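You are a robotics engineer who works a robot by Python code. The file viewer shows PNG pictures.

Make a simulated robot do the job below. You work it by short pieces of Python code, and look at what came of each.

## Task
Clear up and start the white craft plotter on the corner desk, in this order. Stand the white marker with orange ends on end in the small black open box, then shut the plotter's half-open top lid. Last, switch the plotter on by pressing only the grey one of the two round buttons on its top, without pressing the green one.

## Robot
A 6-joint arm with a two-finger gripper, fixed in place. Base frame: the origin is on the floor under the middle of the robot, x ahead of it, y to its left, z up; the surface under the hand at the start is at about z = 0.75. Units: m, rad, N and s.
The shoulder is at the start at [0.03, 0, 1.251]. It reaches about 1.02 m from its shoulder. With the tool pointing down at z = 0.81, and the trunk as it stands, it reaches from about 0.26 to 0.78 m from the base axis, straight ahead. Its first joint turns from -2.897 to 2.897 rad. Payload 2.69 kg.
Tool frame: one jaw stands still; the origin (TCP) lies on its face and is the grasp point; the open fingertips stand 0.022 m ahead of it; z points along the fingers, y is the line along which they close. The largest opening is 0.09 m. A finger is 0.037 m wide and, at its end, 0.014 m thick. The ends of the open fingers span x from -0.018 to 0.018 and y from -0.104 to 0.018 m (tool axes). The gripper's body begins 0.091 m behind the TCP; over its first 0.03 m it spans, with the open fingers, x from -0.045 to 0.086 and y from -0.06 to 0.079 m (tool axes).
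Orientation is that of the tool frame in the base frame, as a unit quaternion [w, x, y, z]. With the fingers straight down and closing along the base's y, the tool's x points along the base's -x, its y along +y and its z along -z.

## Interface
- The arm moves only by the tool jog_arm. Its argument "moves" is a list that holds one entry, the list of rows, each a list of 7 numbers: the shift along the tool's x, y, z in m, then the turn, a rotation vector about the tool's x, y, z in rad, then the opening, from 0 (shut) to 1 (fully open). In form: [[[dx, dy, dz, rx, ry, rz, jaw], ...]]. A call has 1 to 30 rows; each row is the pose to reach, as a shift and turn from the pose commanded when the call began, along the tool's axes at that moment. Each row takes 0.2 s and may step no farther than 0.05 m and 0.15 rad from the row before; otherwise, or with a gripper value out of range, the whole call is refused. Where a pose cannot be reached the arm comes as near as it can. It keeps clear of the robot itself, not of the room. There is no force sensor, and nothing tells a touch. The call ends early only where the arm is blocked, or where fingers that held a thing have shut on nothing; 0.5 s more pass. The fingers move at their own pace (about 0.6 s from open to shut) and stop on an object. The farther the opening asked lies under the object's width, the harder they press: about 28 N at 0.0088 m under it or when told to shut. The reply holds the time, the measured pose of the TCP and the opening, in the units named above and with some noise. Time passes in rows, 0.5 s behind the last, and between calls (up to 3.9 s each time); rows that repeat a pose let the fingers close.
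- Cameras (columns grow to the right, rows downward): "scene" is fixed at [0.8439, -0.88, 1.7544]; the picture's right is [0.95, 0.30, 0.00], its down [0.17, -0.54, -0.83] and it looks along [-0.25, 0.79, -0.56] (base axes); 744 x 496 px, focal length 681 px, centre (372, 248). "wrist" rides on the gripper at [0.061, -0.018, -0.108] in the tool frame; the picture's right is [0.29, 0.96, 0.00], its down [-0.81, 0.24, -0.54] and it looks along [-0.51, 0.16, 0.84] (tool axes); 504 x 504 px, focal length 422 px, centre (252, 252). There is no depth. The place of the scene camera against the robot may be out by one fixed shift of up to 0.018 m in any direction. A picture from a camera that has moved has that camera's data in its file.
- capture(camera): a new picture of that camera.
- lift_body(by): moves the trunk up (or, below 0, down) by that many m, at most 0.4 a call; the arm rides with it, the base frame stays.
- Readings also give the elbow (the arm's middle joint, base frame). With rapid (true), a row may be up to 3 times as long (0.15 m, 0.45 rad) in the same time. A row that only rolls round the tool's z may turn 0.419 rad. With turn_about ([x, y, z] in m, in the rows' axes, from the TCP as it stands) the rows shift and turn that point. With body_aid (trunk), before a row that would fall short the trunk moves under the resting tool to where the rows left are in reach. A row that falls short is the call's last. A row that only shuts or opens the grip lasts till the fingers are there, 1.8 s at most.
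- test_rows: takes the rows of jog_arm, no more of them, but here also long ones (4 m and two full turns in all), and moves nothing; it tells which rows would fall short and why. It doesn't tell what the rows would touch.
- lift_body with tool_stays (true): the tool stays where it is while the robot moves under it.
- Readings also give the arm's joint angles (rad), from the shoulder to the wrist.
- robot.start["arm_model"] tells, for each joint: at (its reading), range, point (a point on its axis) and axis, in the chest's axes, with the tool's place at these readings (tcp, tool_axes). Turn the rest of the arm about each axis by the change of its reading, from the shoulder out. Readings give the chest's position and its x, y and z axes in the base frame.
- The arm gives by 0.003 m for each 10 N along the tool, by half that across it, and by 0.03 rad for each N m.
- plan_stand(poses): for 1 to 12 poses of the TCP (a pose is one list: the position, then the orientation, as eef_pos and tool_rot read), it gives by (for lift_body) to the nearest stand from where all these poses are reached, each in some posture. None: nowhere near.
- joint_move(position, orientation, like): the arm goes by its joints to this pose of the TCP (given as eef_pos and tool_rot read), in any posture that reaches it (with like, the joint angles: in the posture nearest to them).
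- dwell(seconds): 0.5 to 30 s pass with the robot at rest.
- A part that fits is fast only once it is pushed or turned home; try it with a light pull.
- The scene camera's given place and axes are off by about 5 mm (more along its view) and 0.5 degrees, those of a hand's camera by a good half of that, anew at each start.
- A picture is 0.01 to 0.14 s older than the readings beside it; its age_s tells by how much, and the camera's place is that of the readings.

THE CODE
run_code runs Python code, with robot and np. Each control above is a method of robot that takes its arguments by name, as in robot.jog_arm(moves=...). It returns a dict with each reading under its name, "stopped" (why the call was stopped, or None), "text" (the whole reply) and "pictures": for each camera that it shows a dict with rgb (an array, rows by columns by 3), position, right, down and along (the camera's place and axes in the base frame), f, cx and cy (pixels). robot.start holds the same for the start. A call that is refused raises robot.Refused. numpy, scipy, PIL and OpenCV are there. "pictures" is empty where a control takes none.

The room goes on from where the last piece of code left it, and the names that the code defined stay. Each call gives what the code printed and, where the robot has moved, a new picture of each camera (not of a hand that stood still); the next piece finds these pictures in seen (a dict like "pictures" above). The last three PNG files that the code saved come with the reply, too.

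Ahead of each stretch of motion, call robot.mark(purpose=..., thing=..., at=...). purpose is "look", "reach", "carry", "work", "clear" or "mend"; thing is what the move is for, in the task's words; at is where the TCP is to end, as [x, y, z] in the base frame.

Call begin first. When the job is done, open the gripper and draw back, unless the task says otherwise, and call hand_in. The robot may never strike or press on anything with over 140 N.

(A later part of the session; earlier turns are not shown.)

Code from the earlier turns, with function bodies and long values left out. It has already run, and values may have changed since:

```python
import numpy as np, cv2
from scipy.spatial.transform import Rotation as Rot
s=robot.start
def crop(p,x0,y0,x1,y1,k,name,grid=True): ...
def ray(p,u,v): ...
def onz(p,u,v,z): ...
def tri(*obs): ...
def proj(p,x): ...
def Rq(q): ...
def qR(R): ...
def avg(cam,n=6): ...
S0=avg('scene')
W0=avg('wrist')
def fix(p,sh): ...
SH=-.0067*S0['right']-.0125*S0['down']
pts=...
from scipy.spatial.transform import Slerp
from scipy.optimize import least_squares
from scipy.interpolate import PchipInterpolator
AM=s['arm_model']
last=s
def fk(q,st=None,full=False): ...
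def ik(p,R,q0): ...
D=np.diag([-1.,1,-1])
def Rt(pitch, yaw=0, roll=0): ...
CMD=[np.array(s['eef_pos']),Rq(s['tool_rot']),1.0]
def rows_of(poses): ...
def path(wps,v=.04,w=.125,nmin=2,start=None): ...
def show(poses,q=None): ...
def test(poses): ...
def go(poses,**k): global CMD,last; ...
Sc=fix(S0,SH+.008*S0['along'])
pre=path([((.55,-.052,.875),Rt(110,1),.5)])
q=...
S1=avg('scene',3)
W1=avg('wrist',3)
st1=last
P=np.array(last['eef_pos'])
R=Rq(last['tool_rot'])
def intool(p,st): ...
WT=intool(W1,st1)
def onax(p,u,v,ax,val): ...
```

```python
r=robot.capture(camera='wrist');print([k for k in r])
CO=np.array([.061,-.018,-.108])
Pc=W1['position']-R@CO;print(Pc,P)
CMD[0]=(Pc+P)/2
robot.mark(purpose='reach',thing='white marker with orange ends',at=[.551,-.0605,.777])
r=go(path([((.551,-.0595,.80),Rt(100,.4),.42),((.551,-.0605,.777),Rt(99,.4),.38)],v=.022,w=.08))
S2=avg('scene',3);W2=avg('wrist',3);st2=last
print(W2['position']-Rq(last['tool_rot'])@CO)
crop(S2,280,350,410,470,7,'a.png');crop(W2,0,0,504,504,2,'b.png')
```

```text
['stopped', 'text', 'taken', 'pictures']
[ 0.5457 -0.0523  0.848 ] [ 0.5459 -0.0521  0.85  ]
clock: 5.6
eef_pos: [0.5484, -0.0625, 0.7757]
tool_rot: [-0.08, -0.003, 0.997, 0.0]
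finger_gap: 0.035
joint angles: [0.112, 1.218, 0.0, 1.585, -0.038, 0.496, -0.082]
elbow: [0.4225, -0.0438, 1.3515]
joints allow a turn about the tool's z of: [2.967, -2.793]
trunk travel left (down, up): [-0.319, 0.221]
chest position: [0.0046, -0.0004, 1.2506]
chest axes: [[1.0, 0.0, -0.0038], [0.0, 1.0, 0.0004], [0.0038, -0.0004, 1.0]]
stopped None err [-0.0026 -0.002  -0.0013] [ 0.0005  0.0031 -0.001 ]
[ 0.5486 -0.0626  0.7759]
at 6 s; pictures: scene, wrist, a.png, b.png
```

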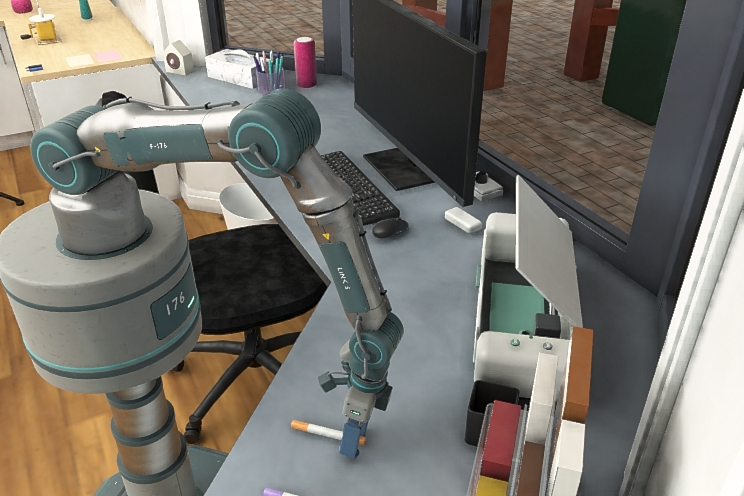

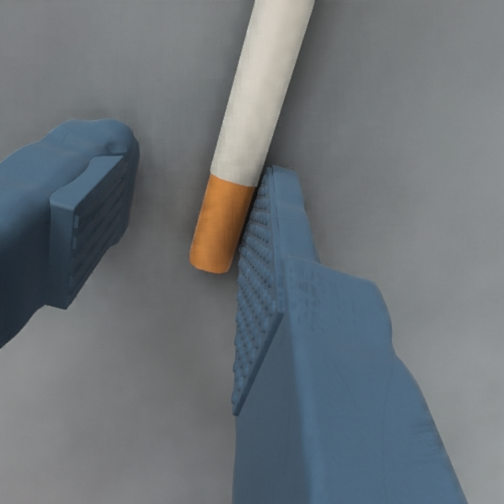

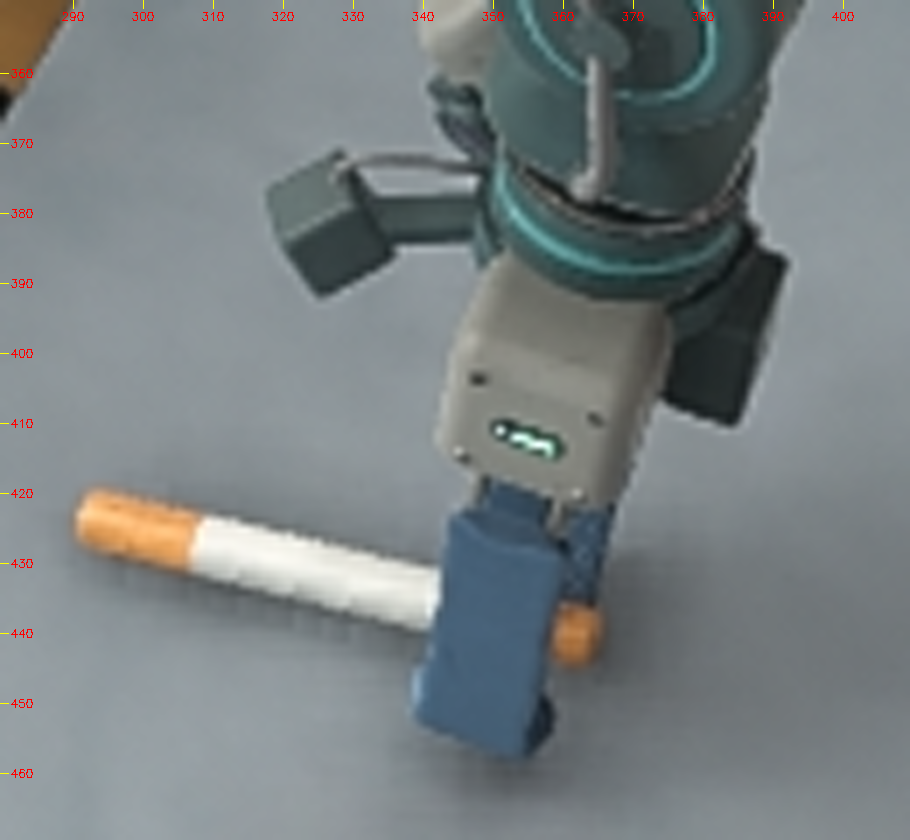

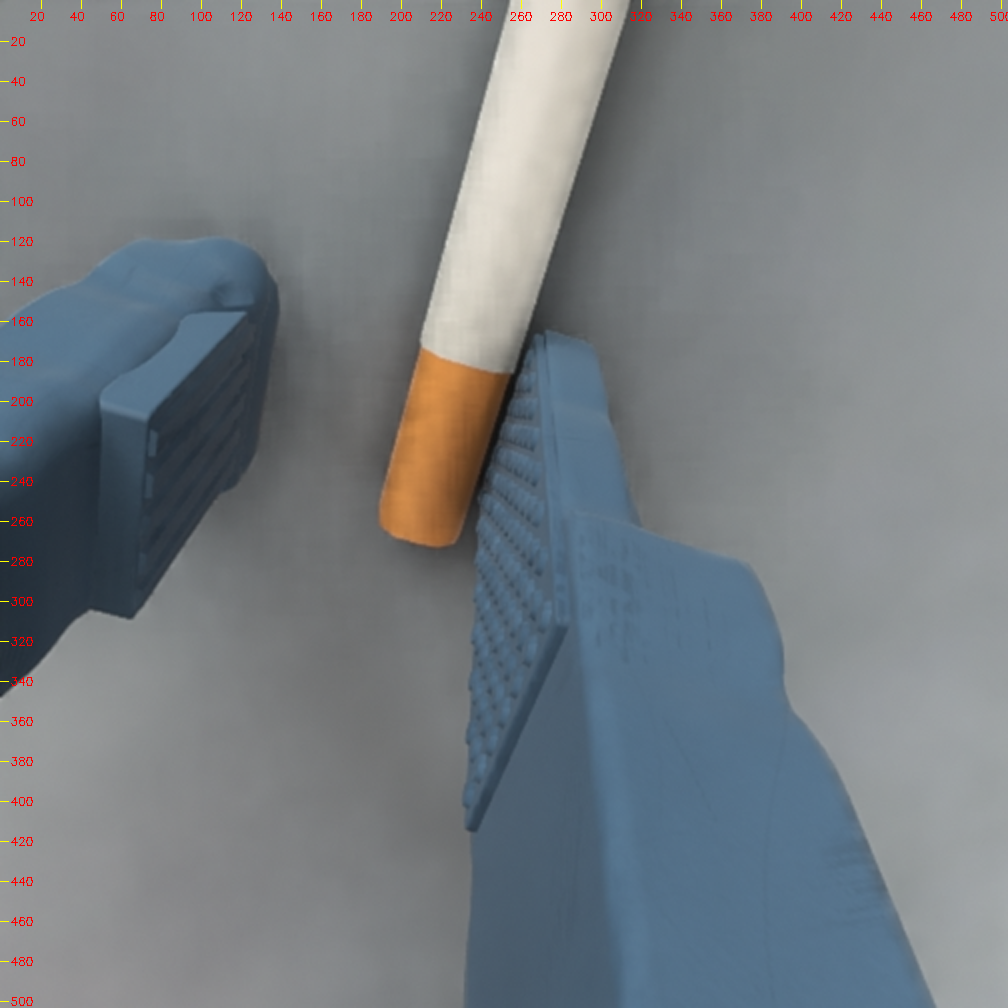

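```python
def capinfo(p):
    im=p['rgb'].astype(float);o=(im[...,0]-im[...,2])/(im.sum(-1)+1)
    m=(o>.12).astype(np.uint8);n,l,stt,c=cv2.connectedComponentsWithStats(m);k=1+np.argmax(stt[1:,4])
    ys,xs=np.nonzero(l==k);return xs,ys
for z in(.75,.754,.758,.762,.766):
    out=[]
    for p in(W1,W2):
        xs,ys=capinfo(p);Q=np.array([onz(p,u,v,z) for u,v in zip(xs,ys)])
        out+=[Q.mean(0)[:2],Q.std(0)[:2]*12**.5*1000]
    print(z,*out)
print(tri((W1,202,173.5),(W2,232,182)),tri((W1,187,169),(W2,210,173)),tri((W1,217,178),(W2,256,186)))
print(fk(last['joint angles'])[0],fk(st1['joint angles'],st1)[0])
print([ (robot.capture(camera='wrist')['pictures']['wrist']['position']-Rq(last['tool_rot'])@CO) for i in range(3)])
```

```text
0.75 [ 0.5531 -0.0715] [33.0746 15.7463] [ 0.5565 -0.0708] [34.7968 16.279 ]
0.754 [ 0.5526 -0.0715] [32.4747 15.4606] [ 0.5551 -0.0711] [33.818 15.821]
0.758 [ 0.5521 -0.0714] [31.8747 15.175 ] [ 0.5537 -0.0714] [32.8392 15.3631]
0.762 [ 0.5516 -0.0714] [31.2747 14.8893] [ 0.5522 -0.0717] [31.8604 14.9052]
0.766 [ 0.5511 -0.0714] [30.6747 14.6037] [ 0.5508 -0.072 ] [30.8816 14.4473]
(array([ 0.536 , -0.0717,  0.7668]), [0.0004, 0.0004]) (array([ 0.5361, -0.0788,  0.7636]), [0.0002, 0.0002]) (array([ 0.5362, -0.064 ,  0.7628]), [0.0002, 0.0002])
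[ 0.5455 -0.0618  0.7789] [ 0.5437 -0.0512  0.8526]
[array([ 0.5486, -0.0626,  0.7759]), array([ 0.5486, -0.0626,  0.7759]), array([ 0.5486, -0.0626,  0.7759])]
at 6 s; pictures: none, as the robot has not moved
```

```python
CMD[0]=CMD[0]+np.array([-.0015,-.001,-.0005])
r=go([(CMD[0]+np.array([0,-.001,0]),CMD[1],0.0)])
W3=avg('wrist',3);st3=last
```

```text
clock: 6.3
eef_pos: [0.55, -0.0625, 0.7756]
tool_rot: [-0.077, -0.002, 0.997, 0.002]
finger_gap: 0.0127
joint angles: [0.115, 1.218, 0.0, 1.588, -0.031, 0.485, -0.091]
elbow: [0.4226, -0.0442, 1.3537]
joints allow a turn about the tool's z of: [2.967, -2.793]
trunk travel left (down, up): [-0.319, 0.221]
chest position: [0.0045, -0.0004, 1.2506]
chest axes: [[1.0, 0.0, -0.0037], [0.0, 1.0, 0.0004], [0.0037, -0.0004, 1.0]]
stopped None err [ 0.0005  0.     -0.0009] [ 0.0043 -0.0029 -0.0033]
at 6 s; pictures: scene, wrist
```

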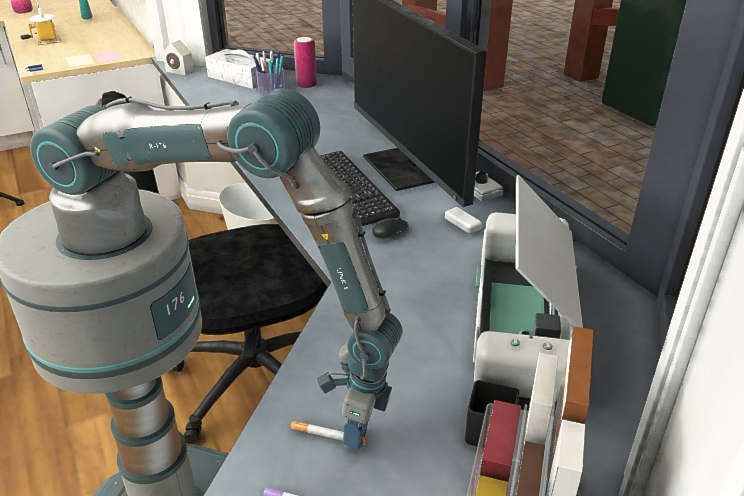

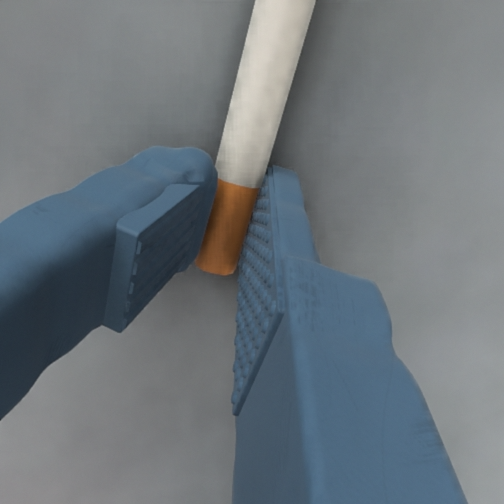

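```python
Pg=np.array([.5495,-.0625,.776]);Rg=CMD[1]
MT=Rg.T@(np.array([.5668,-.0698,.759])-Pg);MB=Rg.T@(np.array([.4225,-.0708,.759])-Pg);print(MT,MB)
def yw(p): return np.degrees(np.arctan2(p[1]-.0005,p[0]-.031))
wp=[]
for p,pi in [((.553,-.0615,.815),97),((.585,-.035,.94),78),((.66,.012,1.005),45),((.805,.033,1.015),14)]:
    wp.append((p,Rt(pi,yw(p) if pi<90 else -1),0.))
car=path(wp)
show(car);test(car)
for p,R,j in car: print(p+R@MB)
```

```text
[-0.0197 -0.0074  0.0141] [ 0.1228 -0.0074  0.0367]
[ 0.5505 -0.0623  0.7915] [-0.14  0.   -0.99] 0.0 [ 0.11  1.19 -0.    1.6  -0.03  0.49 -0.08] 0.0
[ 0.5538 -0.0612  0.8213] [-0.11  0.   -0.99] 0.0 [ 0.11  1.12  0.    1.66 -0.02  0.47 -0.07] 0.0
[ 0.5601 -0.0566  0.858 ] [-0.02 -0.   -1.  ] 0.0 [ 0.11  1.02  0.    1.76 -0.01  0.39 -0.07] 0.0
[ 0.5684 -0.0492  0.8938] [ 0.07 -0.   -1.  ] 0.0 [ 0.09  0.92 -0.    1.83  0.01  0.32 -0.06] 0.0
[ 0.5795 -0.0394  0.9283] [ 0.16 -0.01 -0.99] 0.0 [ 0.07  0.84 -0.    1.9   0.01  0.24 -0.03] 0.0
[ 0.5919 -0.0296  0.9515] [ 0.27 -0.01 -0.96] 0.0 [ 0.06  0.78 -0.    1.96  0.03  0.12 -0.03] 0.0
[ 0.6044 -0.0195  0.969 ] [ 0.38 -0.01 -0.92] 0.0 [ 0.04  0.75 -0.    2.01 -0.34 -0.01  0.35] 0.0003
[ 0.6185 -0.0089  0.984 ] [ 0.49 -0.01 -0.87] 0.0 [ 0.02  0.73  0.    2.04 -0.03 -0.14  0.03] 0.0
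[0.6345 0.0012 0.9957] [ 0.59  0.   -0.81] 0.0 [-0.    0.73  0.    2.07 -0.01 -0.28  0.01] 0.0
[0.6527 0.0096 1.0033] [ 0.68  0.01 -0.74] 0.0 [-0.01  0.75  0.    2.07 -0.   -0.42  0.  ] 0.0
[0.6743 0.0158 1.0073] [ 0.76  0.02 -0.65] 0.0 [-0.02  0.79  0.    2.05  0.   -0.56  0.  ] 0.0
[0.701  0.0214 1.0104] [ 0.83  0.02 -0.56] 0.0 [-0.03  0.84  0.    2.01  0.01 -0.69  0.  ] 0.0
[0.7324 0.0263 1.0128] [ 0.89  0.03 -0.46] 0.0 [-0.04  0.91  0.    1.94  0.01 -0.8   0.  ] 0.0
[0.7676 0.0302 1.0144] [ 0.94  0.03 -0.35] 0.0 [-0.04  0.99  0.    1.84  0.   -0.89  0.  ] 0.0
[0.7925 0.0322 1.0149] [ 0.96  0.04 -0.28] 0.0 [-0.04  1.04  0.    1.75  0.   -0.95  0.  ] 0.0
[0.805 0.033 1.015] [ 0.97  0.04 -0.24] 0.0 [-0.04  1.07  0.    1.71 -0.   -0.97  0.  ] 0.0
every row is in reach
[ 0.4237 -0.0694  0.7728]
[ 0.4277 -0.0661  0.7979]
[ 0.4364 -0.0601  0.8237]
[ 0.448  -0.0514  0.8492]
[ 0.4639 -0.0402  0.8722]
[ 0.4837 -0.031   0.8824]
[ 0.505  -0.0228  0.8879]
[ 0.5292 -0.0139  0.8919]
[ 0.5565 -0.0054  0.8939]
[0.5872 0.0015 0.8932]
[0.6221 0.0074 0.8902]
[0.6629 0.0132 0.8881]
[0.7089 0.0183 0.8869]
[0.7591 0.0226 0.8866]
[0.7939 0.0249 0.8868]
[0.8112 0.0258 0.8869]
at 6 s; pictures: scene, wrist
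```

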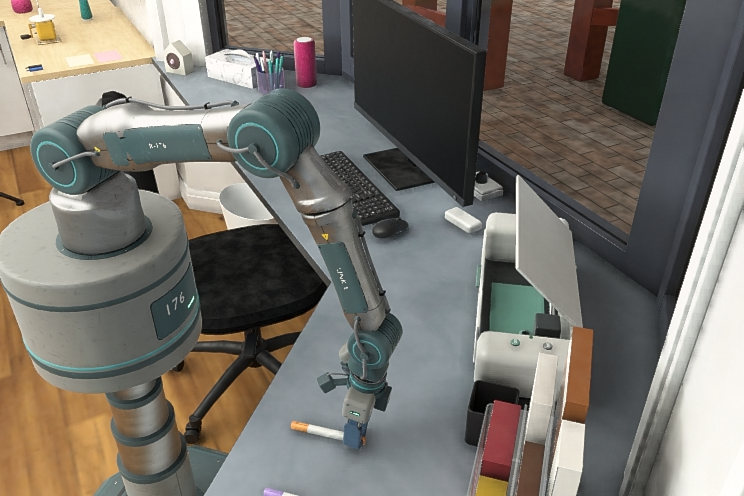

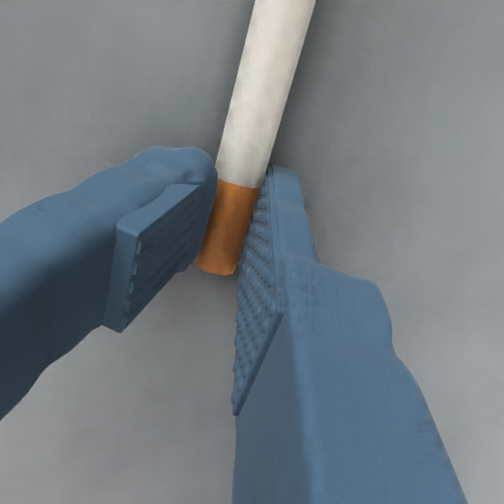

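```python
Re=Rt(17,2.4);Pe=np.array([.795,.025,.872])-Re@MB;print(Pe)
best=None
for p2 in np.arange(74,83,.5):
    wp=[]
    for p,pi in [((.553,-.0615,.815),97),((.585,-.035,.935),p2),((.66,.012,.995),45)]:
        wp.append((p,Rt(pi,yw(p) if pi<90 else -1),0.))
    wp.append((Pe,Re,0.))
    c=path(wp);q=last['joint angles'];j6=[]
    for p,R,j in c[:10]: q,e=ik(p,R,q);j6.append(q[5])
    j6=np.array(j6);sc=min(np.abs(j6).min(),np.abs(j6[1:]+j6[:-1]).min()/2)
    if best is None or sc>best[0]: best=(sc,p2,c)
print(best[:2]);car=best[2]
robot.mark(purpose='carry',thing='white marker with orange ends',at=[.80,.033,.883])
r=go(car)
S4=avg('scene',3);W4=avg('wrist',3);st4=last
print(proj(Sc,CMD[0]+CMD[1]@MB),proj(Sc,CMD[0]+CMD[1]@MT))
crop(S4,400,270,560,450,6,'a.png');crop(W4,0,0,504,504,2,'b.png')
```

```text
[0.7955 0.0324 1.0002]
(np.float64(0.03412150625907205), np.float64(80.0))
clock: 9.8
eef_pos: [0.7925, 0.035, 0.9975]
tool_rot: [0.594, -0.018, 0.804, 0.013]
finger_gap: 0.0127
joint angles: [-0.045, 1.07, 0.0, 1.745, 0.002, -0.951, -0.002]
elbow: [0.4036, 0.0148, 1.4093]
joints allow a turn about the tool's z of: [2.967, -2.967]
trunk travel left (down, up): [-0.319, 0.221]
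chest position: [0.0046, 0.0003, 1.2506]
chest axes: [[1.0, 0.0, -0.0039], [0.0, 1.0, -0.0002], [0.0039, 0.0002, 1.0]]
stopped None err [-0.003   0.0026 -0.0027] [-0.0005  0.0015  0.0025]
[502.2733 387.8539] [523.7331 328.7912]
at 10 s; pictures: scene, wrist, a.png, b.png
```

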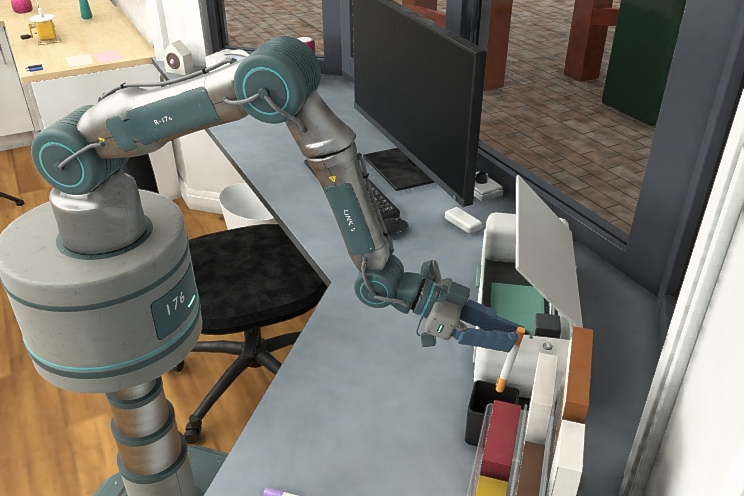

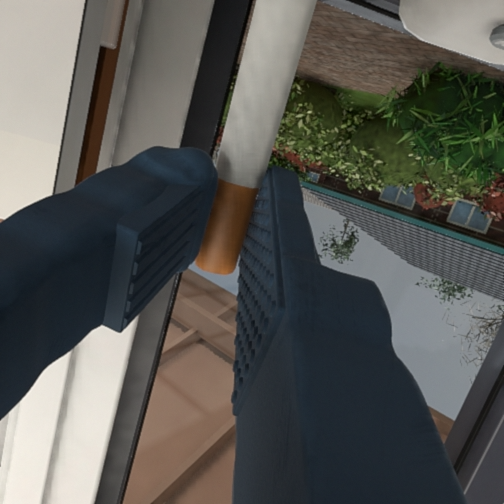

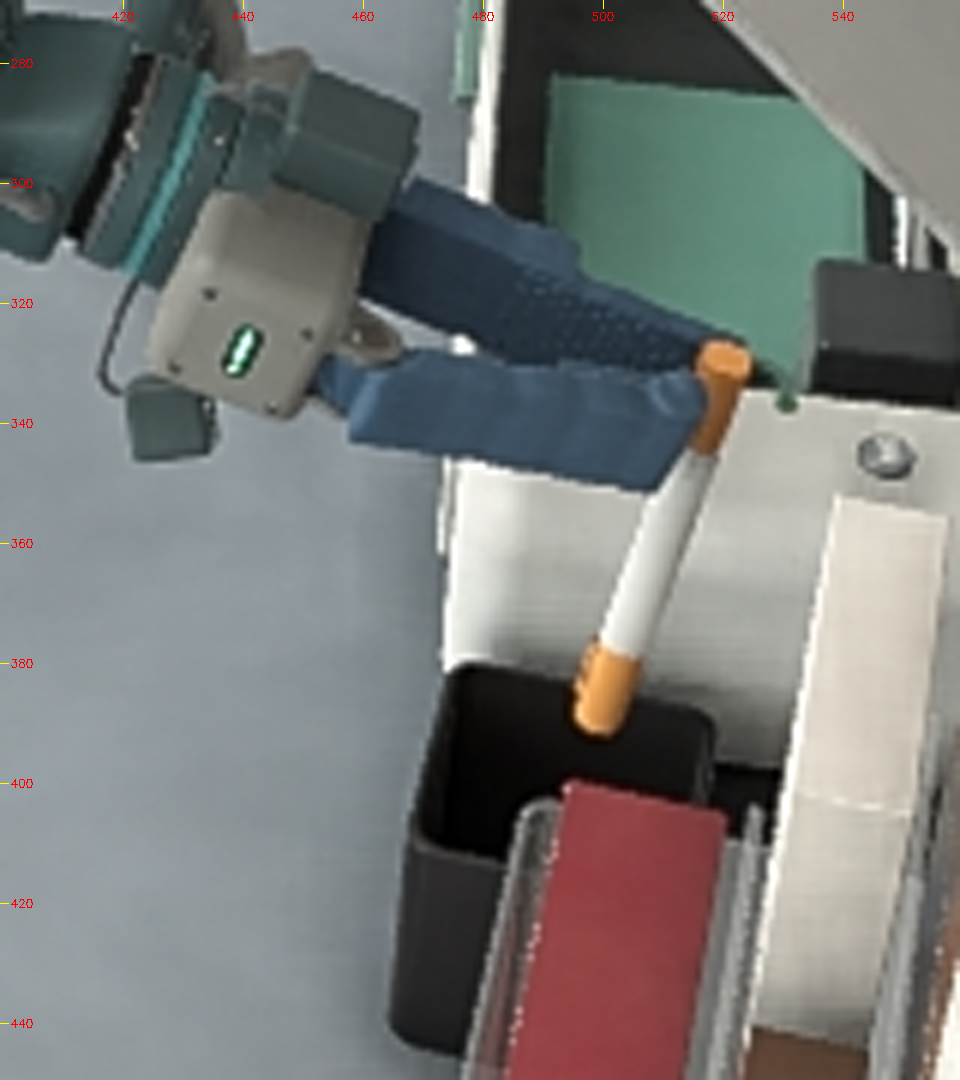

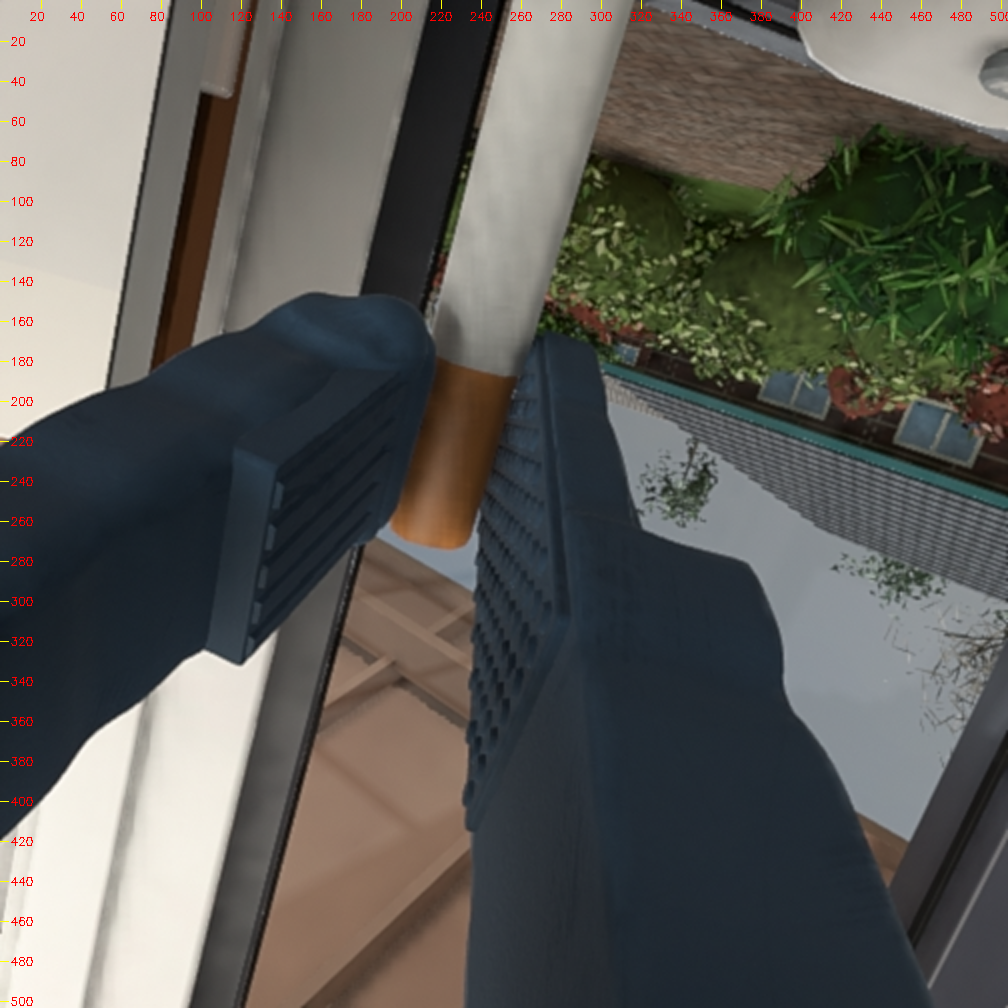

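```python
SH0=s['pictures']['scene']
stops={0:(s,W0),1:(st1,W1),2:(st2,W2),4:(st4,W4)}
toolobs={ # name: {stop:(u,v)} in the scene picture
 'sA':{0:(312.8,185.7),1:(362,371.5),2:(347.8,403.7),4:(428.7,330.7)},
 'sB':{0:(337.5,189.7),1:(378.3,379.5),2:(364.6,409.2),4:(434.3,318.3)},
 'sC':{0:(314,207.5),1:(356.3,382.7),2:(345.3,414.7),4:(444.7,337.8)},
 'sD':{0:(338,211),1:(373.5,390.3),2:(362,420.2),4:(450.8,325.2)},
 'tip':{0:(357.5,266)},'mt':{4:(520.2,328.7)},'mbo':{4:(499,389)}}
toolpri={'sA':((.016,-.06,-.097),(.002,.002,.01)),'sB':((-.016,-.06,-.097),(.002,.002,.01)),'sC':((.016,-.06,-.06),(.002,.002,.01)),'sD':((-.016,-.06,-.06),(.002,.002,.01)),
 'tip':((-.0155,0,.021),(.0015,.001,.002)),'mt':(MT,(.002,.001,.002)),'mbo':(MB,(.003,.002,.003))}
wobs={n:[('S',*a),(0,*b)] for n,a,b in pts}
wobs['mb']+=[(1,202,173.5),(2,232,182)];wobs['mb'][0]=('S',349,435.5);wobs['mend']+=[(1,186.5,230),(2,210,264)]
wobs['grey']+=[(4,503,41)]
def bundle(verbose=True):
    sk=list(stops);tk=list(toolobs);wk=list(wobs)
    def campose(p,dp,dr):
        q=dict(p);q['position']=p['position']+dp;M=Rot.from_rotvec(dr).as_matrix()
        for k in('right','down','along'):q[k]=M@p[k]
        return q
    def unpack(x):
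        cams={'S':campose(SH0,x[:3],x[3:6])};T={}
        for i,k in enumerate(sk):
            st,W=stops[k];R=Rq(st['tool_rot']);e=x[12+6*i:18+6*i]
            P=(np.array(st['eef_pos'])+W['position']-R@CO)/2+e[:3];R=Rot.from_rotvec(e[3:]).as_matrix()@R;T[k]=(P,R)
            cams[k]=campose(W,P+R@(CO+x[6:9])-W['position'],R@x[9:12]+e[3:])
        o=12+6*len(sk);tp={k:x[o+3*i:o+3*i+3] for i,k in enumerate(tk)};o+=3*len(tk)
        wp={k:x[o+3*i:o+3*i+3] for i,k in enumerate(wk)}
        return cams,T,tp,wp
    def f(x):
        cams,T,tp,wp=unpack(x);r=[x[:3]/.012,x[3:6]/.008,x[6:9]/.003,x[9:12]/.005]
        for i in range(len(sk)): r+=[x[12+6*i:15+6*i]/.0015,x[15+6*i:18+6*i]/.003]
        for k in tk:
            r.append((tp[k]-np.array(toolpri[k][0]))/np.array(toolpri[k][1]))
            for st,uv in toolobs[k].items(): r.append((proj(cams['S'],T[st][0]+T[st][1]@tp[k])-.5-uv)/.7)
        for k in wk:
            sg=.7 if k in('green','grey','led') else 1.5
            for c,u,v in wobs[k]: r.append((proj(cams[c],wp[k])-.5-(u,v))/(sg if c in('S',0) else 2.5))
        return np.concatenate(r)
    x0=np.r_[SH,np.zeros(9+6*len(sk)),np.concatenate([toolpri[k][0] for k in tk]),np.concatenate([tri(*[((Sc if c=='S' else stops[c][1]),u,v) for c,u,v in wobs[k]])[0] for k in wk])]
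    r=least_squares(f,x0,loss='soft_l1',x_scale=.003);out=unpack(r.x)
    if verbose:
        print(r.x[:12],'rms',np.sqrt(np.mean(r.fun**2)),np.abs(r.fun).max())
        for d in out[2:]:
            for k,v in d.items():print(k,v)
        print({k:v[0] for k,v in out[1].items()})
    return out
cams,T,tp,wpt=bundle();SB=cams['S']
zt=(wpt['box front-right top'][2]+wpt['box front-left top'][2])/2
for uv in[(467.5,410),(474.5,380),(519,389),(518,400),(470.5,395),(496,384),(476,411.5)]: print(uv,onz(SB,uv[0]+.5,uv[1]+.5,zt))
for uv in[(352,221),(369,252),(321,229),(340,268)]: print(uv,onz(cams[0],uv[0]+.5,uv[1]+.5,zt))
print('marker',T[4][0]+T[4][1]@tp['mt'],T[4][0]+T[4][1]@tp['mbo'])
g=(255*(W0['rgb']/255.)**.45).astype(np.uint8);crop(g,295,175,405,290,8,'a.png')
```

```text
[-0.0059 -0.0027  0.0107  0.0044  0.0068 -0.0036 -0.0014 -0.0005  0.0044  0.0021 -0.0008  0.0019] rms 0.6194650130552836 4.000832462030981
sA [ 0.0153 -0.0597 -0.1283]
sB [-0.015  -0.06   -0.1285]
sC [ 0.0154 -0.0602 -0.0993]
sD [-0.0152 -0.0603 -0.1   ]
tip [-0.0167  0.0003  0.0204]
mt [-0.0202 -0.0073  0.0142]
mbo [ 0.1249 -0.0082  0.037 ]
green [0.804  0.1196 0.9023]
grey [0.8632 0.1279 0.9012]
led [0.8304 0.1454 0.9002]
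mend [ 0.5655 -0.072   0.7601]
mb [ 0.5363 -0.0725  0.7634]
box front-right top [ 0.7457 -0.0176  0.8424]
box front-left top [0.7468 0.0569 0.8448]
box fr bottom [ 0.7476 -0.0154  0.7513]
box back-left top [0.8249 0.0635 0.8384]
white pack top fr [ 0.8508 -0.1501  1.0291]
white pack top br [ 0.8776 -0.1463  1.0259]
orange top fr [ 0.8918 -0.1964  1.09  ]
orange top br [ 0.9198 -0.196   1.0904]
vellum fr [ 0.8926 -0.286   1.0646]
vellum br [ 0.92   -0.286   1.0647]
carr fl [0.8318 0.2418 0.8821]
carr bl [0.8779 0.2504 0.8807]
{0: array([ 0.5782, -0.1761,  1.2549]), 1: array([ 0.5462, -0.0524,  0.8491]), 2: array([ 0.5483, -0.0624,  0.7755]), 4: array([0.7928, 0.0335, 0.9969])}
(467.5, 410) [ 0.7444 -0.0201  0.8436]
(474.5, 380) [0.7431 0.0577 0.8436]
(519, 389) [0.826  0.0587 0.8436]
(518, 400) [0.8277 0.0306 0.8436]
(470.5, 395) [0.7429 0.0175 0.8436]
(496, 384) [0.7833 0.0591 0.8436]
(476, 411.5) [ 0.7595 -0.0192  0.8436]
(352, 221) [0.7442 0.0172 0.8436]
(369, 252) [0.7838 0.0614 0.8436]
(321, 229) [ 0.7682 -0.0191  0.8436]
(340, 268) [0.8218 0.0324 0.8436]
marker [0.8126 0.027  1.0121] [0.7918 0.0252 0.8666]
at 10 s; pictures: a.png
```

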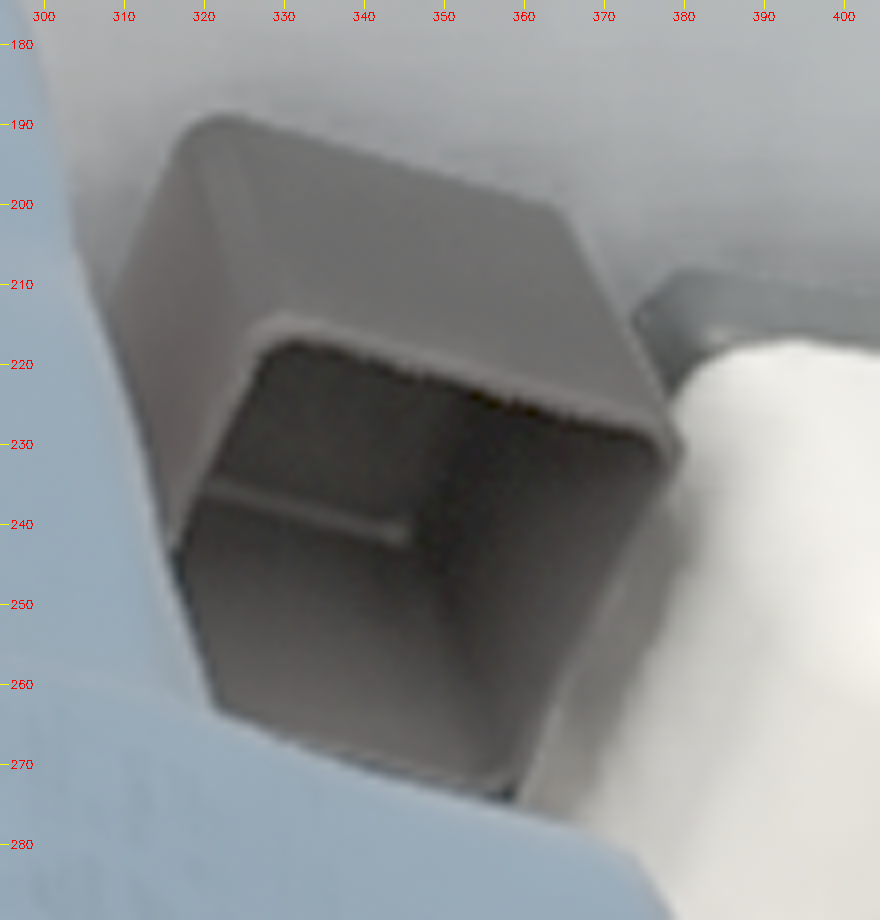

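```python
C0=cams[0]
print('floor line',onax(C0,333.5,238.5,0,.82),onz(C0,333.5,238.5,.755))
print('plotter base',onz(C0,378,209,.751),onz(C0,430,217,.751))
for uv,z in[((402,255),.89),((425,258),.89),((450,262),.89),((440,285),.899),((420,324),.899),((403,354),.897),((393,217),.775),((422,222),.775),((437,220),.77),((500,228),.77),((463,257),.875),((500,262),.875)]: print(uv,onz(C0,*uv,z))
for uv in[(298,172),(303,205),(320,260),(375,282),(391,335),(412,375),(440,440),(465,500)]: print('finger',onax(WT,*uv,0,.015),onax(WT,*uv,0,0))
print('red',tri((SB,481.5,458),(C0,207,240)),tri((SB,510,462.5),(C0,200,266)))
zr=tri((SB,510,462.5),(C0,200,266))[0][2];print(onz(SB,494,399.5,zr),onz(SB,521,405,zr),onz(SB,487,403,.87),onz(SB,525,404,.9))
print('white',onz(SB,539,352,1.028),onz(SB,557,356,1.028),'orange',onz(SB,572.5,327,1.09),onz(SB,592.5,329,1.09))
```

```text
floor line [0.82   0.0355 0.7578] [0.8214 0.0365 0.755 ]
plotter base [0.7521 0.0851 0.751 ] [0.7412 0.172  0.751 ]
(402, 255) [0.7512 0.0811 0.89  ]
(425, 258) [0.7468 0.1125 0.89  ]
(450, 262) [0.7429 0.1476 0.89  ]
(440, 285) [0.7757 0.1478 0.899 ]
(420, 324) [0.8464 0.1562 0.899 ]
(403, 354) [0.9098 0.1627 0.897 ]
(393, 217) [0.7489 0.1025 0.775 ]
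(422, 222) [0.7438 0.15   0.775 ]
(437, 220) [0.7358 0.1738 0.77  ]
(500, 228) [0.7199 0.2771 0.77  ]
(463, 257) [0.7377 0.1712 0.875 ]
(500, 262) [0.7304 0.2244 0.875 ]
finger [0.015  0.0113 0.0241] [0.    0.021 0.067]
finger [ 0.015   0.0103 -0.0007] [0.     0.0197 0.034 ]
finger [ 0.015   0.0114 -0.0277] [ 0.      0.0212 -0.0018]
finger [ 0.015  0.024 -0.031] [ 0.      0.0379 -0.0062]
finger [ 0.015   0.0227 -0.048 ] [ 0.      0.0361 -0.0289]
finger [ 0.015   0.0237 -0.0573] [-0.      0.0375 -0.0412]
finger [ 0.015   0.024  -0.0692] [ 0.      0.0379 -0.0571]
finger [ 0.015   0.024  -0.0776] [ 0.      0.0379 -0.0682]
red (array([ 0.7895, -0.1721,  0.9106]), [0.0007, 0.0007]) (array([ 0.8313, -0.1705,  0.9115]), [0.0014, 0.0014])
[ 0.7886 -0.0465  0.9115] [ 0.8337 -0.0457  0.9115] [ 0.7758 -0.0178  0.87  ] [ 0.8398 -0.0302  0.9   ]
white [ 0.8476 -0.0388  1.028 ] [ 0.8755 -0.0399  1.028 ] orange [ 0.8895 -0.0389  1.09  ] [ 0.9186 -0.0349  1.09  ]
at 10 s; pictures: none, as the robot has not moved
```

```python
CMD[0]=np.array([.7933,.0335,.998]);MB=np.array([.124,-.0078,.037])
Rp=Rt(18.5,2.2);Pp=np.array([.798,.0215,.7565])-Rp@MB;print(Pp)
r=go(path([(Pp+[-.002,0,.025],Rp,0.),(Pp,Rp,0.)],v=.02))
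S5=avg('scene',3);W5=avg('wrist',3);st5=last
print(W5['position']-Rq(last['tool_rot'])@CO)
crop(S5,400,310,560,460,6,'a.png')
for p in(W3,W4,W5):
    im=p['rgb'].astype(float)[150:290,180:280];o=(im[...,0]-im[...,2])/(im.sum(-1)+1);ys,xs=np.nonzero((o>.3)&(im[...,0]>1.4*im[...,1]));print(xs.mean(),ys.mean(),len(xs))
```

```text
[0.802  0.0295 0.8858]
clock: 11.8
eef_pos: [0.8039, 0.0288, 0.8865]
tool_rot: [0.585, -0.017, 0.811, 0.014]
finger_gap: 0.0127
joint angles: [-0.033, 1.318, 0.0, 1.545, -0.012, -0.977, 0.007]
elbow: [0.4299, 0.0103, 1.3147]
joints allow a turn about the tool's z of: [2.967, -2.967]
trunk travel left (down, up): [-0.319, 0.221]
chest position: [0.005, 0.0002, 1.2506]
chest axes: [[1.0, 0.0, -0.0042], [0.0, 1.0, -0.0001], [0.0042, 0.0001, 1.0]]
stopped None err [ 0.0019 -0.0007  0.0007] [ 0.0029 -0.0018  0.0055]
[0.8043 0.0269 0.8869]
46.64996591683708 75.80197682344921 2934
50.9155733029093 71.51055333713634 1753
50.49674363528715 72.02782711663707 1689
at 12 s; pictures: scene, wrist, a.png
```

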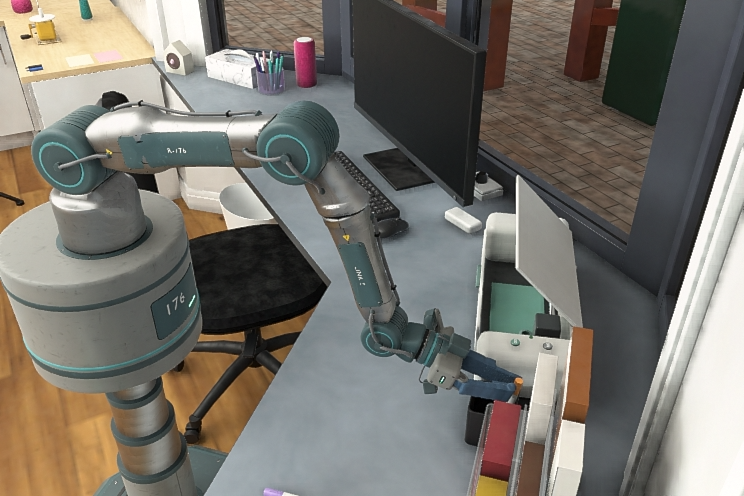

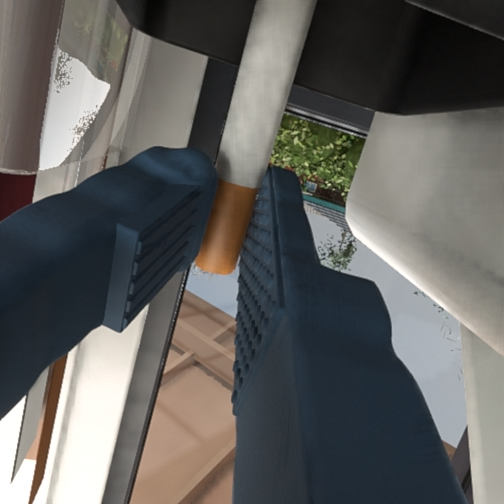

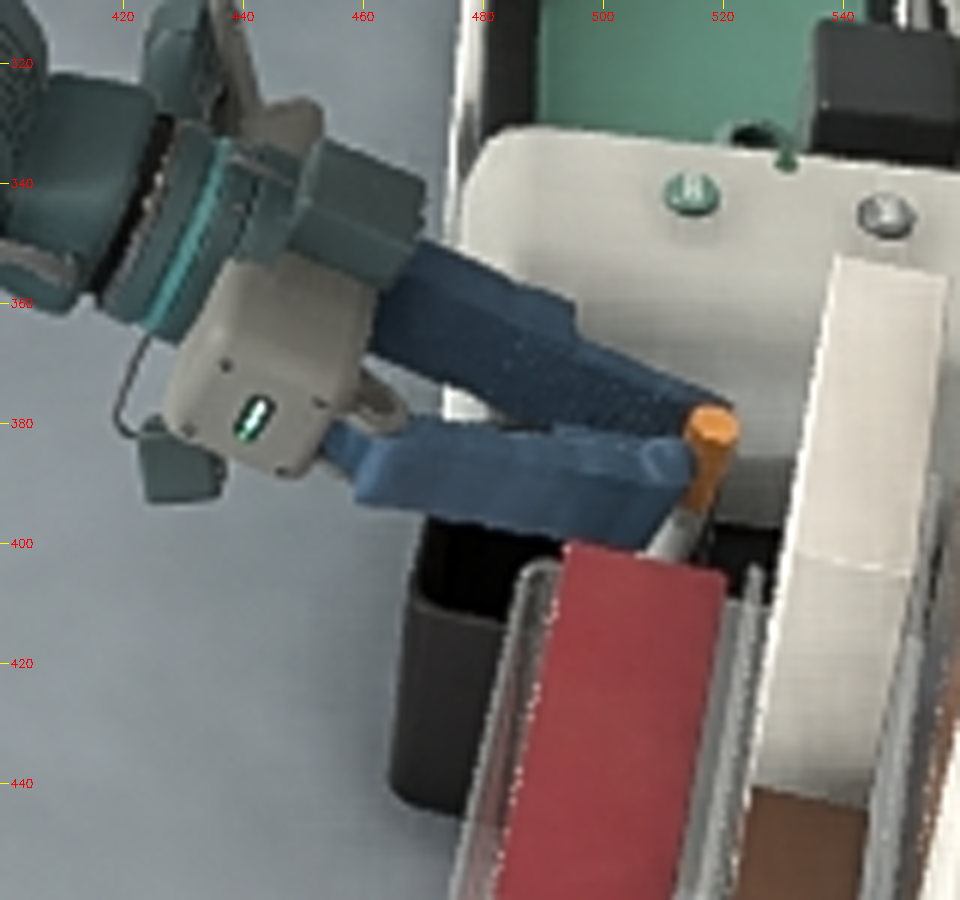

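```python
crop(W0,390,330,504,410,8,'a.png');crop(S0,495,160,605,350,5,'b.png')
A,e=tri((SB,516,267.5),(C0,497.5,374));print('near free corner',A,e)
B=onz(SB,517.5,175.5,A[2]);print('far',B,np.linalg.norm(B-A),np.degrees(np.arctan2(-(B-A)[0],(B-A)[1])))
for z in(.89,.9,.91): print(z,onz(C0,411.5,365.5,z),onz(SB,571.5,230.5,z),onz(SB,582,326,z))
```

```text
near free corner [0.7842 0.1619 1.0424] [0.0004, 0.0004]
far [0.741  0.5223 1.0424] 0.3630152748929591 6.836528540539866
0.89 [0.9348 0.1929 0.89  ] [0.8799 0.5731 0.89  ] [0.9224 0.2196 0.89  ]
0.9 [0.9259 0.1846 0.9   ] [0.8794 0.5564 0.9   ] [0.9214 0.207  0.9   ]
0.91 [0.9171 0.1764 0.91  ] [0.8789 0.5398 0.91  ] [0.9205 0.1944 0.91  ]
at 12 s; pictures: a.png, b.png
```

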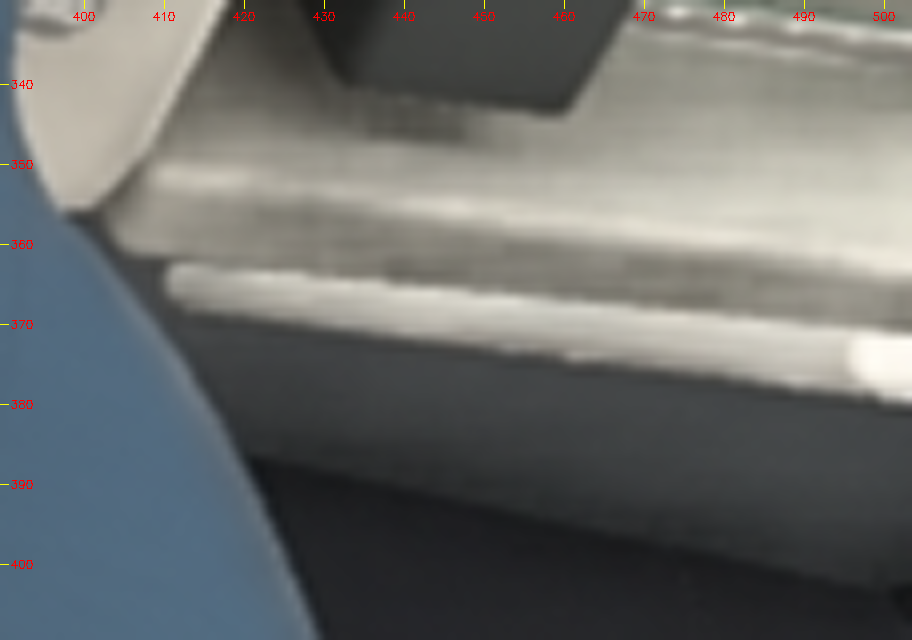

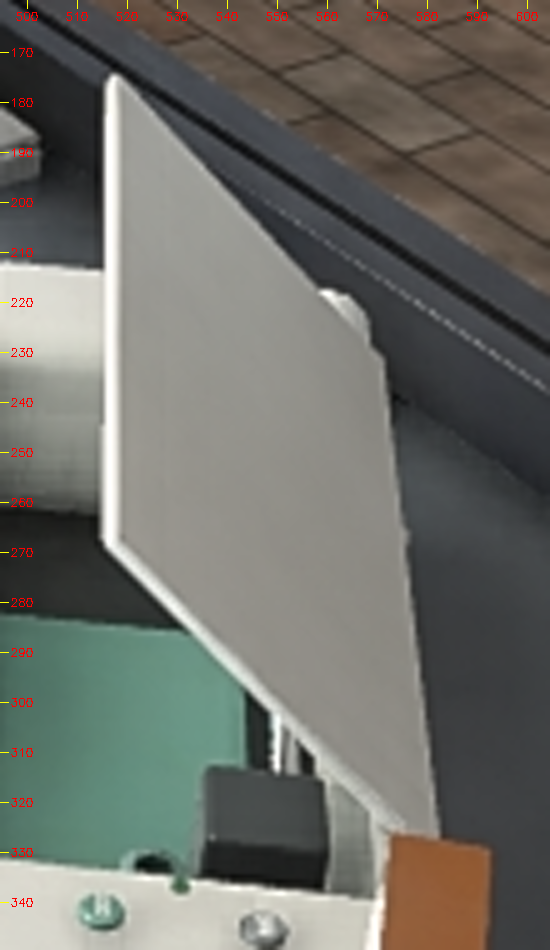

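```python
p0,R0,_=CMD
robot.mark(purpose='clear',thing='white marker with orange ends',at=[.755,.032,.93])
r=go([(p0+[0,0,-.0015],R0,0.),(p0+[0,0,-.0015],R0,.2),(p0+[0,.002,-.0015],R0,.27),(p0+[0,.004,-.0015],R0,.33)])
S6=avg('scene',3);crop(S6,440,340,560,450,7,'a.png')
```

```text
clock: 13.3
eef_pos: [0.8025, 0.0313, 0.8854]
tool_rot: [0.583, -0.015, 0.812, 0.012]
finger_gap: 0.0298
joint angles: [-0.04, 1.319, 0.0, 1.541, 0.002, -0.969, 0.002]
elbow: [0.4322, 0.0147, 1.312]
joints allow a turn about the tool's z of: [2.967, -2.967]
trunk travel left (down, up): [-0.319, 0.221]
chest position: [0.0051, -0.0015, 1.2502]
chest axes: [[1.0, 0.0, -0.0041], [0.0, 1.0, -0.0002], [0.0041, 0.0002, 1.0]]
stopped None err [ 0.0005 -0.0022  0.0011] [ 0.0019  0.0026 -0.    ]
at 13 s; pictures: scene, wrist, a.png
```

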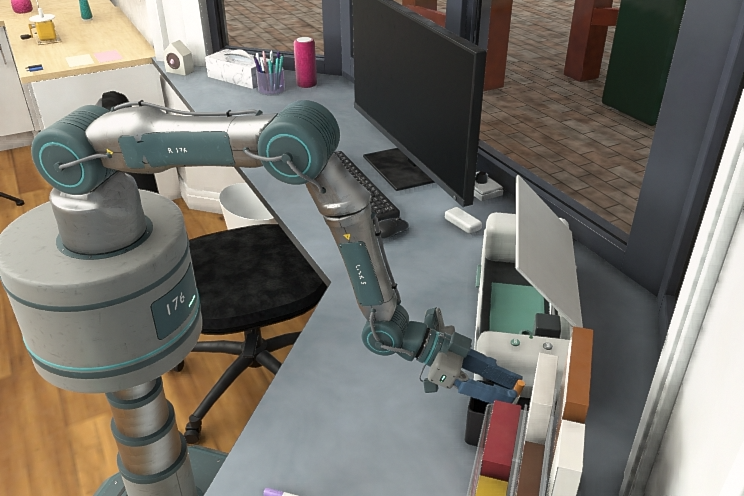

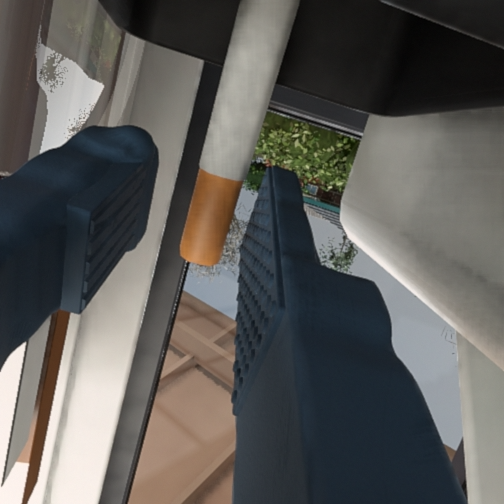

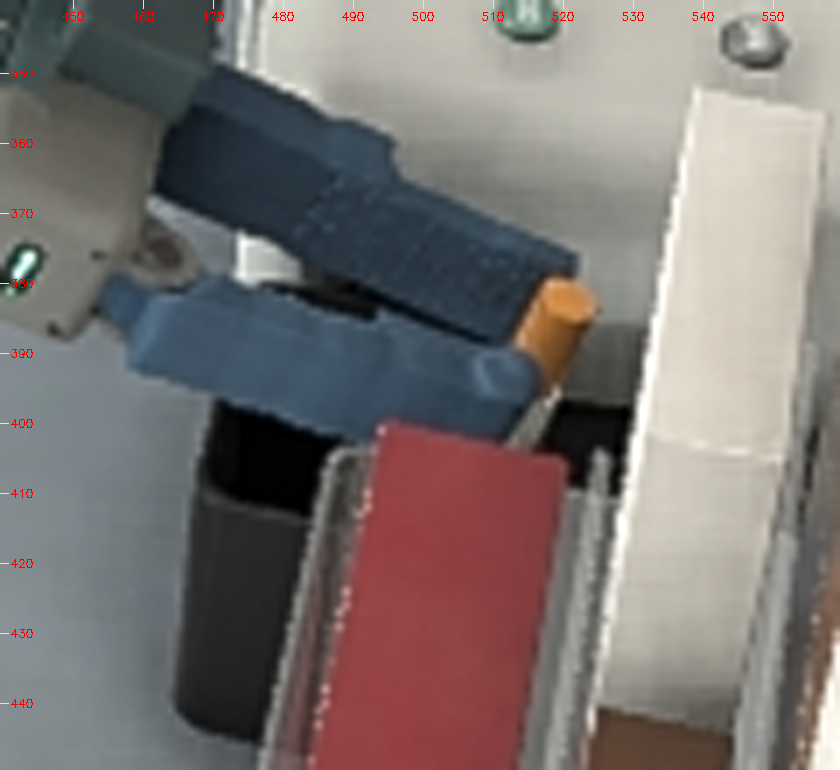

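```python
ya=np.radians(6.9);E=np.array([np.cos(ya),np.sin(ya),0]);N=np.array([-np.sin(ya),np.cos(ya),0]);Z=np.array([0,0,1.])
H=np.array([.921,.179,.906]);K=np.array([.016,0,.021]);RL=Rt(64,6.9)
def lidpt(th,r=.167,off=.003,al=.08):
    t=np.radians(th);return H+N*al+r*(-E*np.cos(t)+Z*np.sin(t))+off*(E*np.sin(t)+Z*np.cos(t))
Ppre=lidpt(44.6)+np.array([.004,0,.04])-RL@K;print(Ppre)
p0,R0,j0=CMD
best=None
for pm in np.arange(46,55,.5):
    wp=[(p0+[-.03,-.001,.012],R0,j0)]
    for p,pi,j in[((.745,.04,.97),30,.25),((.74,.075,1.07),pm,.1),((.762,.165,1.103),60,0.)]: wp.append((p,Rt(pi,yw(p) if pi<58 else 11),j))
    wp.append((Ppre,RL,0.))
    c=path(wp,v=.036);q=last['joint angles'];Q=[]
    for p,R,j in c: q,e=ik(p,R,q);Q.append(q)
    Q=np.array(Q);j6=Q[:,5];sc=min(np.abs(j6).min(),np.abs(j6[1:]+j6[:-1]).min()/2)-.1*np.abs(np.diff(Q[:,4])).max()
    if best is None or sc>best[0]: best=(sc,pm,c)
print(best[:2]);tol=best[2];q=show(tol);test(tol)
for th in(44,30,15,0): q,e=ik(lidpt(th)-RL@K,RL,q);print(th,lidpt(th),q,e)
print(ik(np.array([.863,.128,.898])-RL@K,RL,q))
```

```text
[0.8046 0.245  1.0913]
(np.float64(0.03984442705224666), np.float64(49.5))
[0.7888 0.0328 0.8877] [ 0.95  0.04 -0.32] 0.33 [-0.05  1.31  0.    1.58  0.01 -1.   -0.  ] 0.0
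[0.7667 0.0326 0.9025] [ 0.94  0.04 -0.34] 0.32 [-0.05  1.25 -0.    1.69  0.01 -1.02 -0.  ] 0.0
[0.7526 0.0353 0.9333] [ 0.91  0.04 -0.42] 0.29 [-0.05  1.13 -0.    1.79  0.   -0.91 -0.  ] 0.0
[0.7454 0.0394 0.9662] [ 0.87  0.05 -0.49] 0.25 [-0.06  1.01 -0.    1.84  0.   -0.77  0.  ] 0.0
[0.7428 0.0457 0.9995] [ 0.81  0.05 -0.58] 0.21 [-0.06  0.9  -0.    1.86 -0.01 -0.58  0.  ] 0.0
[0.7411 0.055  1.0322] [ 0.75  0.06 -0.65] 0.17 [-0.08  0.81 -0.    1.84 -0.01 -0.37  0.  ] 0.0
[0.7401 0.069  1.0625] [ 0.68  0.07 -0.73] 0.12 [-0.1   0.74  0.    1.79 -0.01 -0.14  0.01] 0.0
[0.7423 0.093  1.0827] [ 0.61  0.08 -0.79] 0.07 [-0.13  0.72  0.    1.71 -0.06  0.05  0.06] 0.0
[0.7495 0.1236 1.0955] [ 0.56  0.09 -0.83] 0.04 [-0.18  0.73  0.    1.62 -0.06  0.19  0.08] 0.0
[0.7589 0.1555 1.1025] [ 0.51  0.09 -0.86] 0.01 [-0.22  0.76  0.    1.51 -0.05  0.33  0.08] 0.0
[0.7709 0.1873 1.1026] [ 0.48  0.08 -0.88] 0.0 [-0.26  0.82 -0.    1.38 -0.1   0.44  0.17] 0.0
[0.7868 0.2172 1.0994] [ 0.46  0.07 -0.89] 0.0 [-0.3   0.89 -0.    1.24 -0.14  0.54  0.26] 0.0
[0.7985 0.236  1.0946] [ 0.44  0.06 -0.9 ] 0.0 [-0.32  0.95 -0.    1.13 -0.15  0.61  0.3 ] 0.0
[0.8046 0.245  1.0913] [ 0.44  0.05 -0.9 ] 0.0 [-0.33  0.98 -0.    1.07 -0.15  0.65  0.32] 0.0
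every row is in reach
44 [0.7942 0.2442 1.0242] [-0.3369  1.0172 -0.      1.114  -0.1739  0.5713  0.342 ] 8.430686834457165e-07
30 [0.7693 0.2412 0.9921] [-0.3449  1.0009 -0.      1.2464 -0.2208  0.4587  0.4011] 2.0117531874589297e-06
15 [0.752  0.2391 0.9521] [-0.3508  1.0274  0.      1.319  -0.2833  0.3638  0.4735] 2.0709816145981083e-06
0 [0.7456 0.2384 0.909 ] [-0.353   1.0906  0.      1.3239 -0.3474  0.2994  0.5431] 2.086428942677224e-06
(array([-0.1577,  1.3438,  0.    ,  0.7855, -0.0293,  0.5576,  0.0587]), np.float64(1.117833118912271e-05))
at 13 s; pictures: scene, wrist
```

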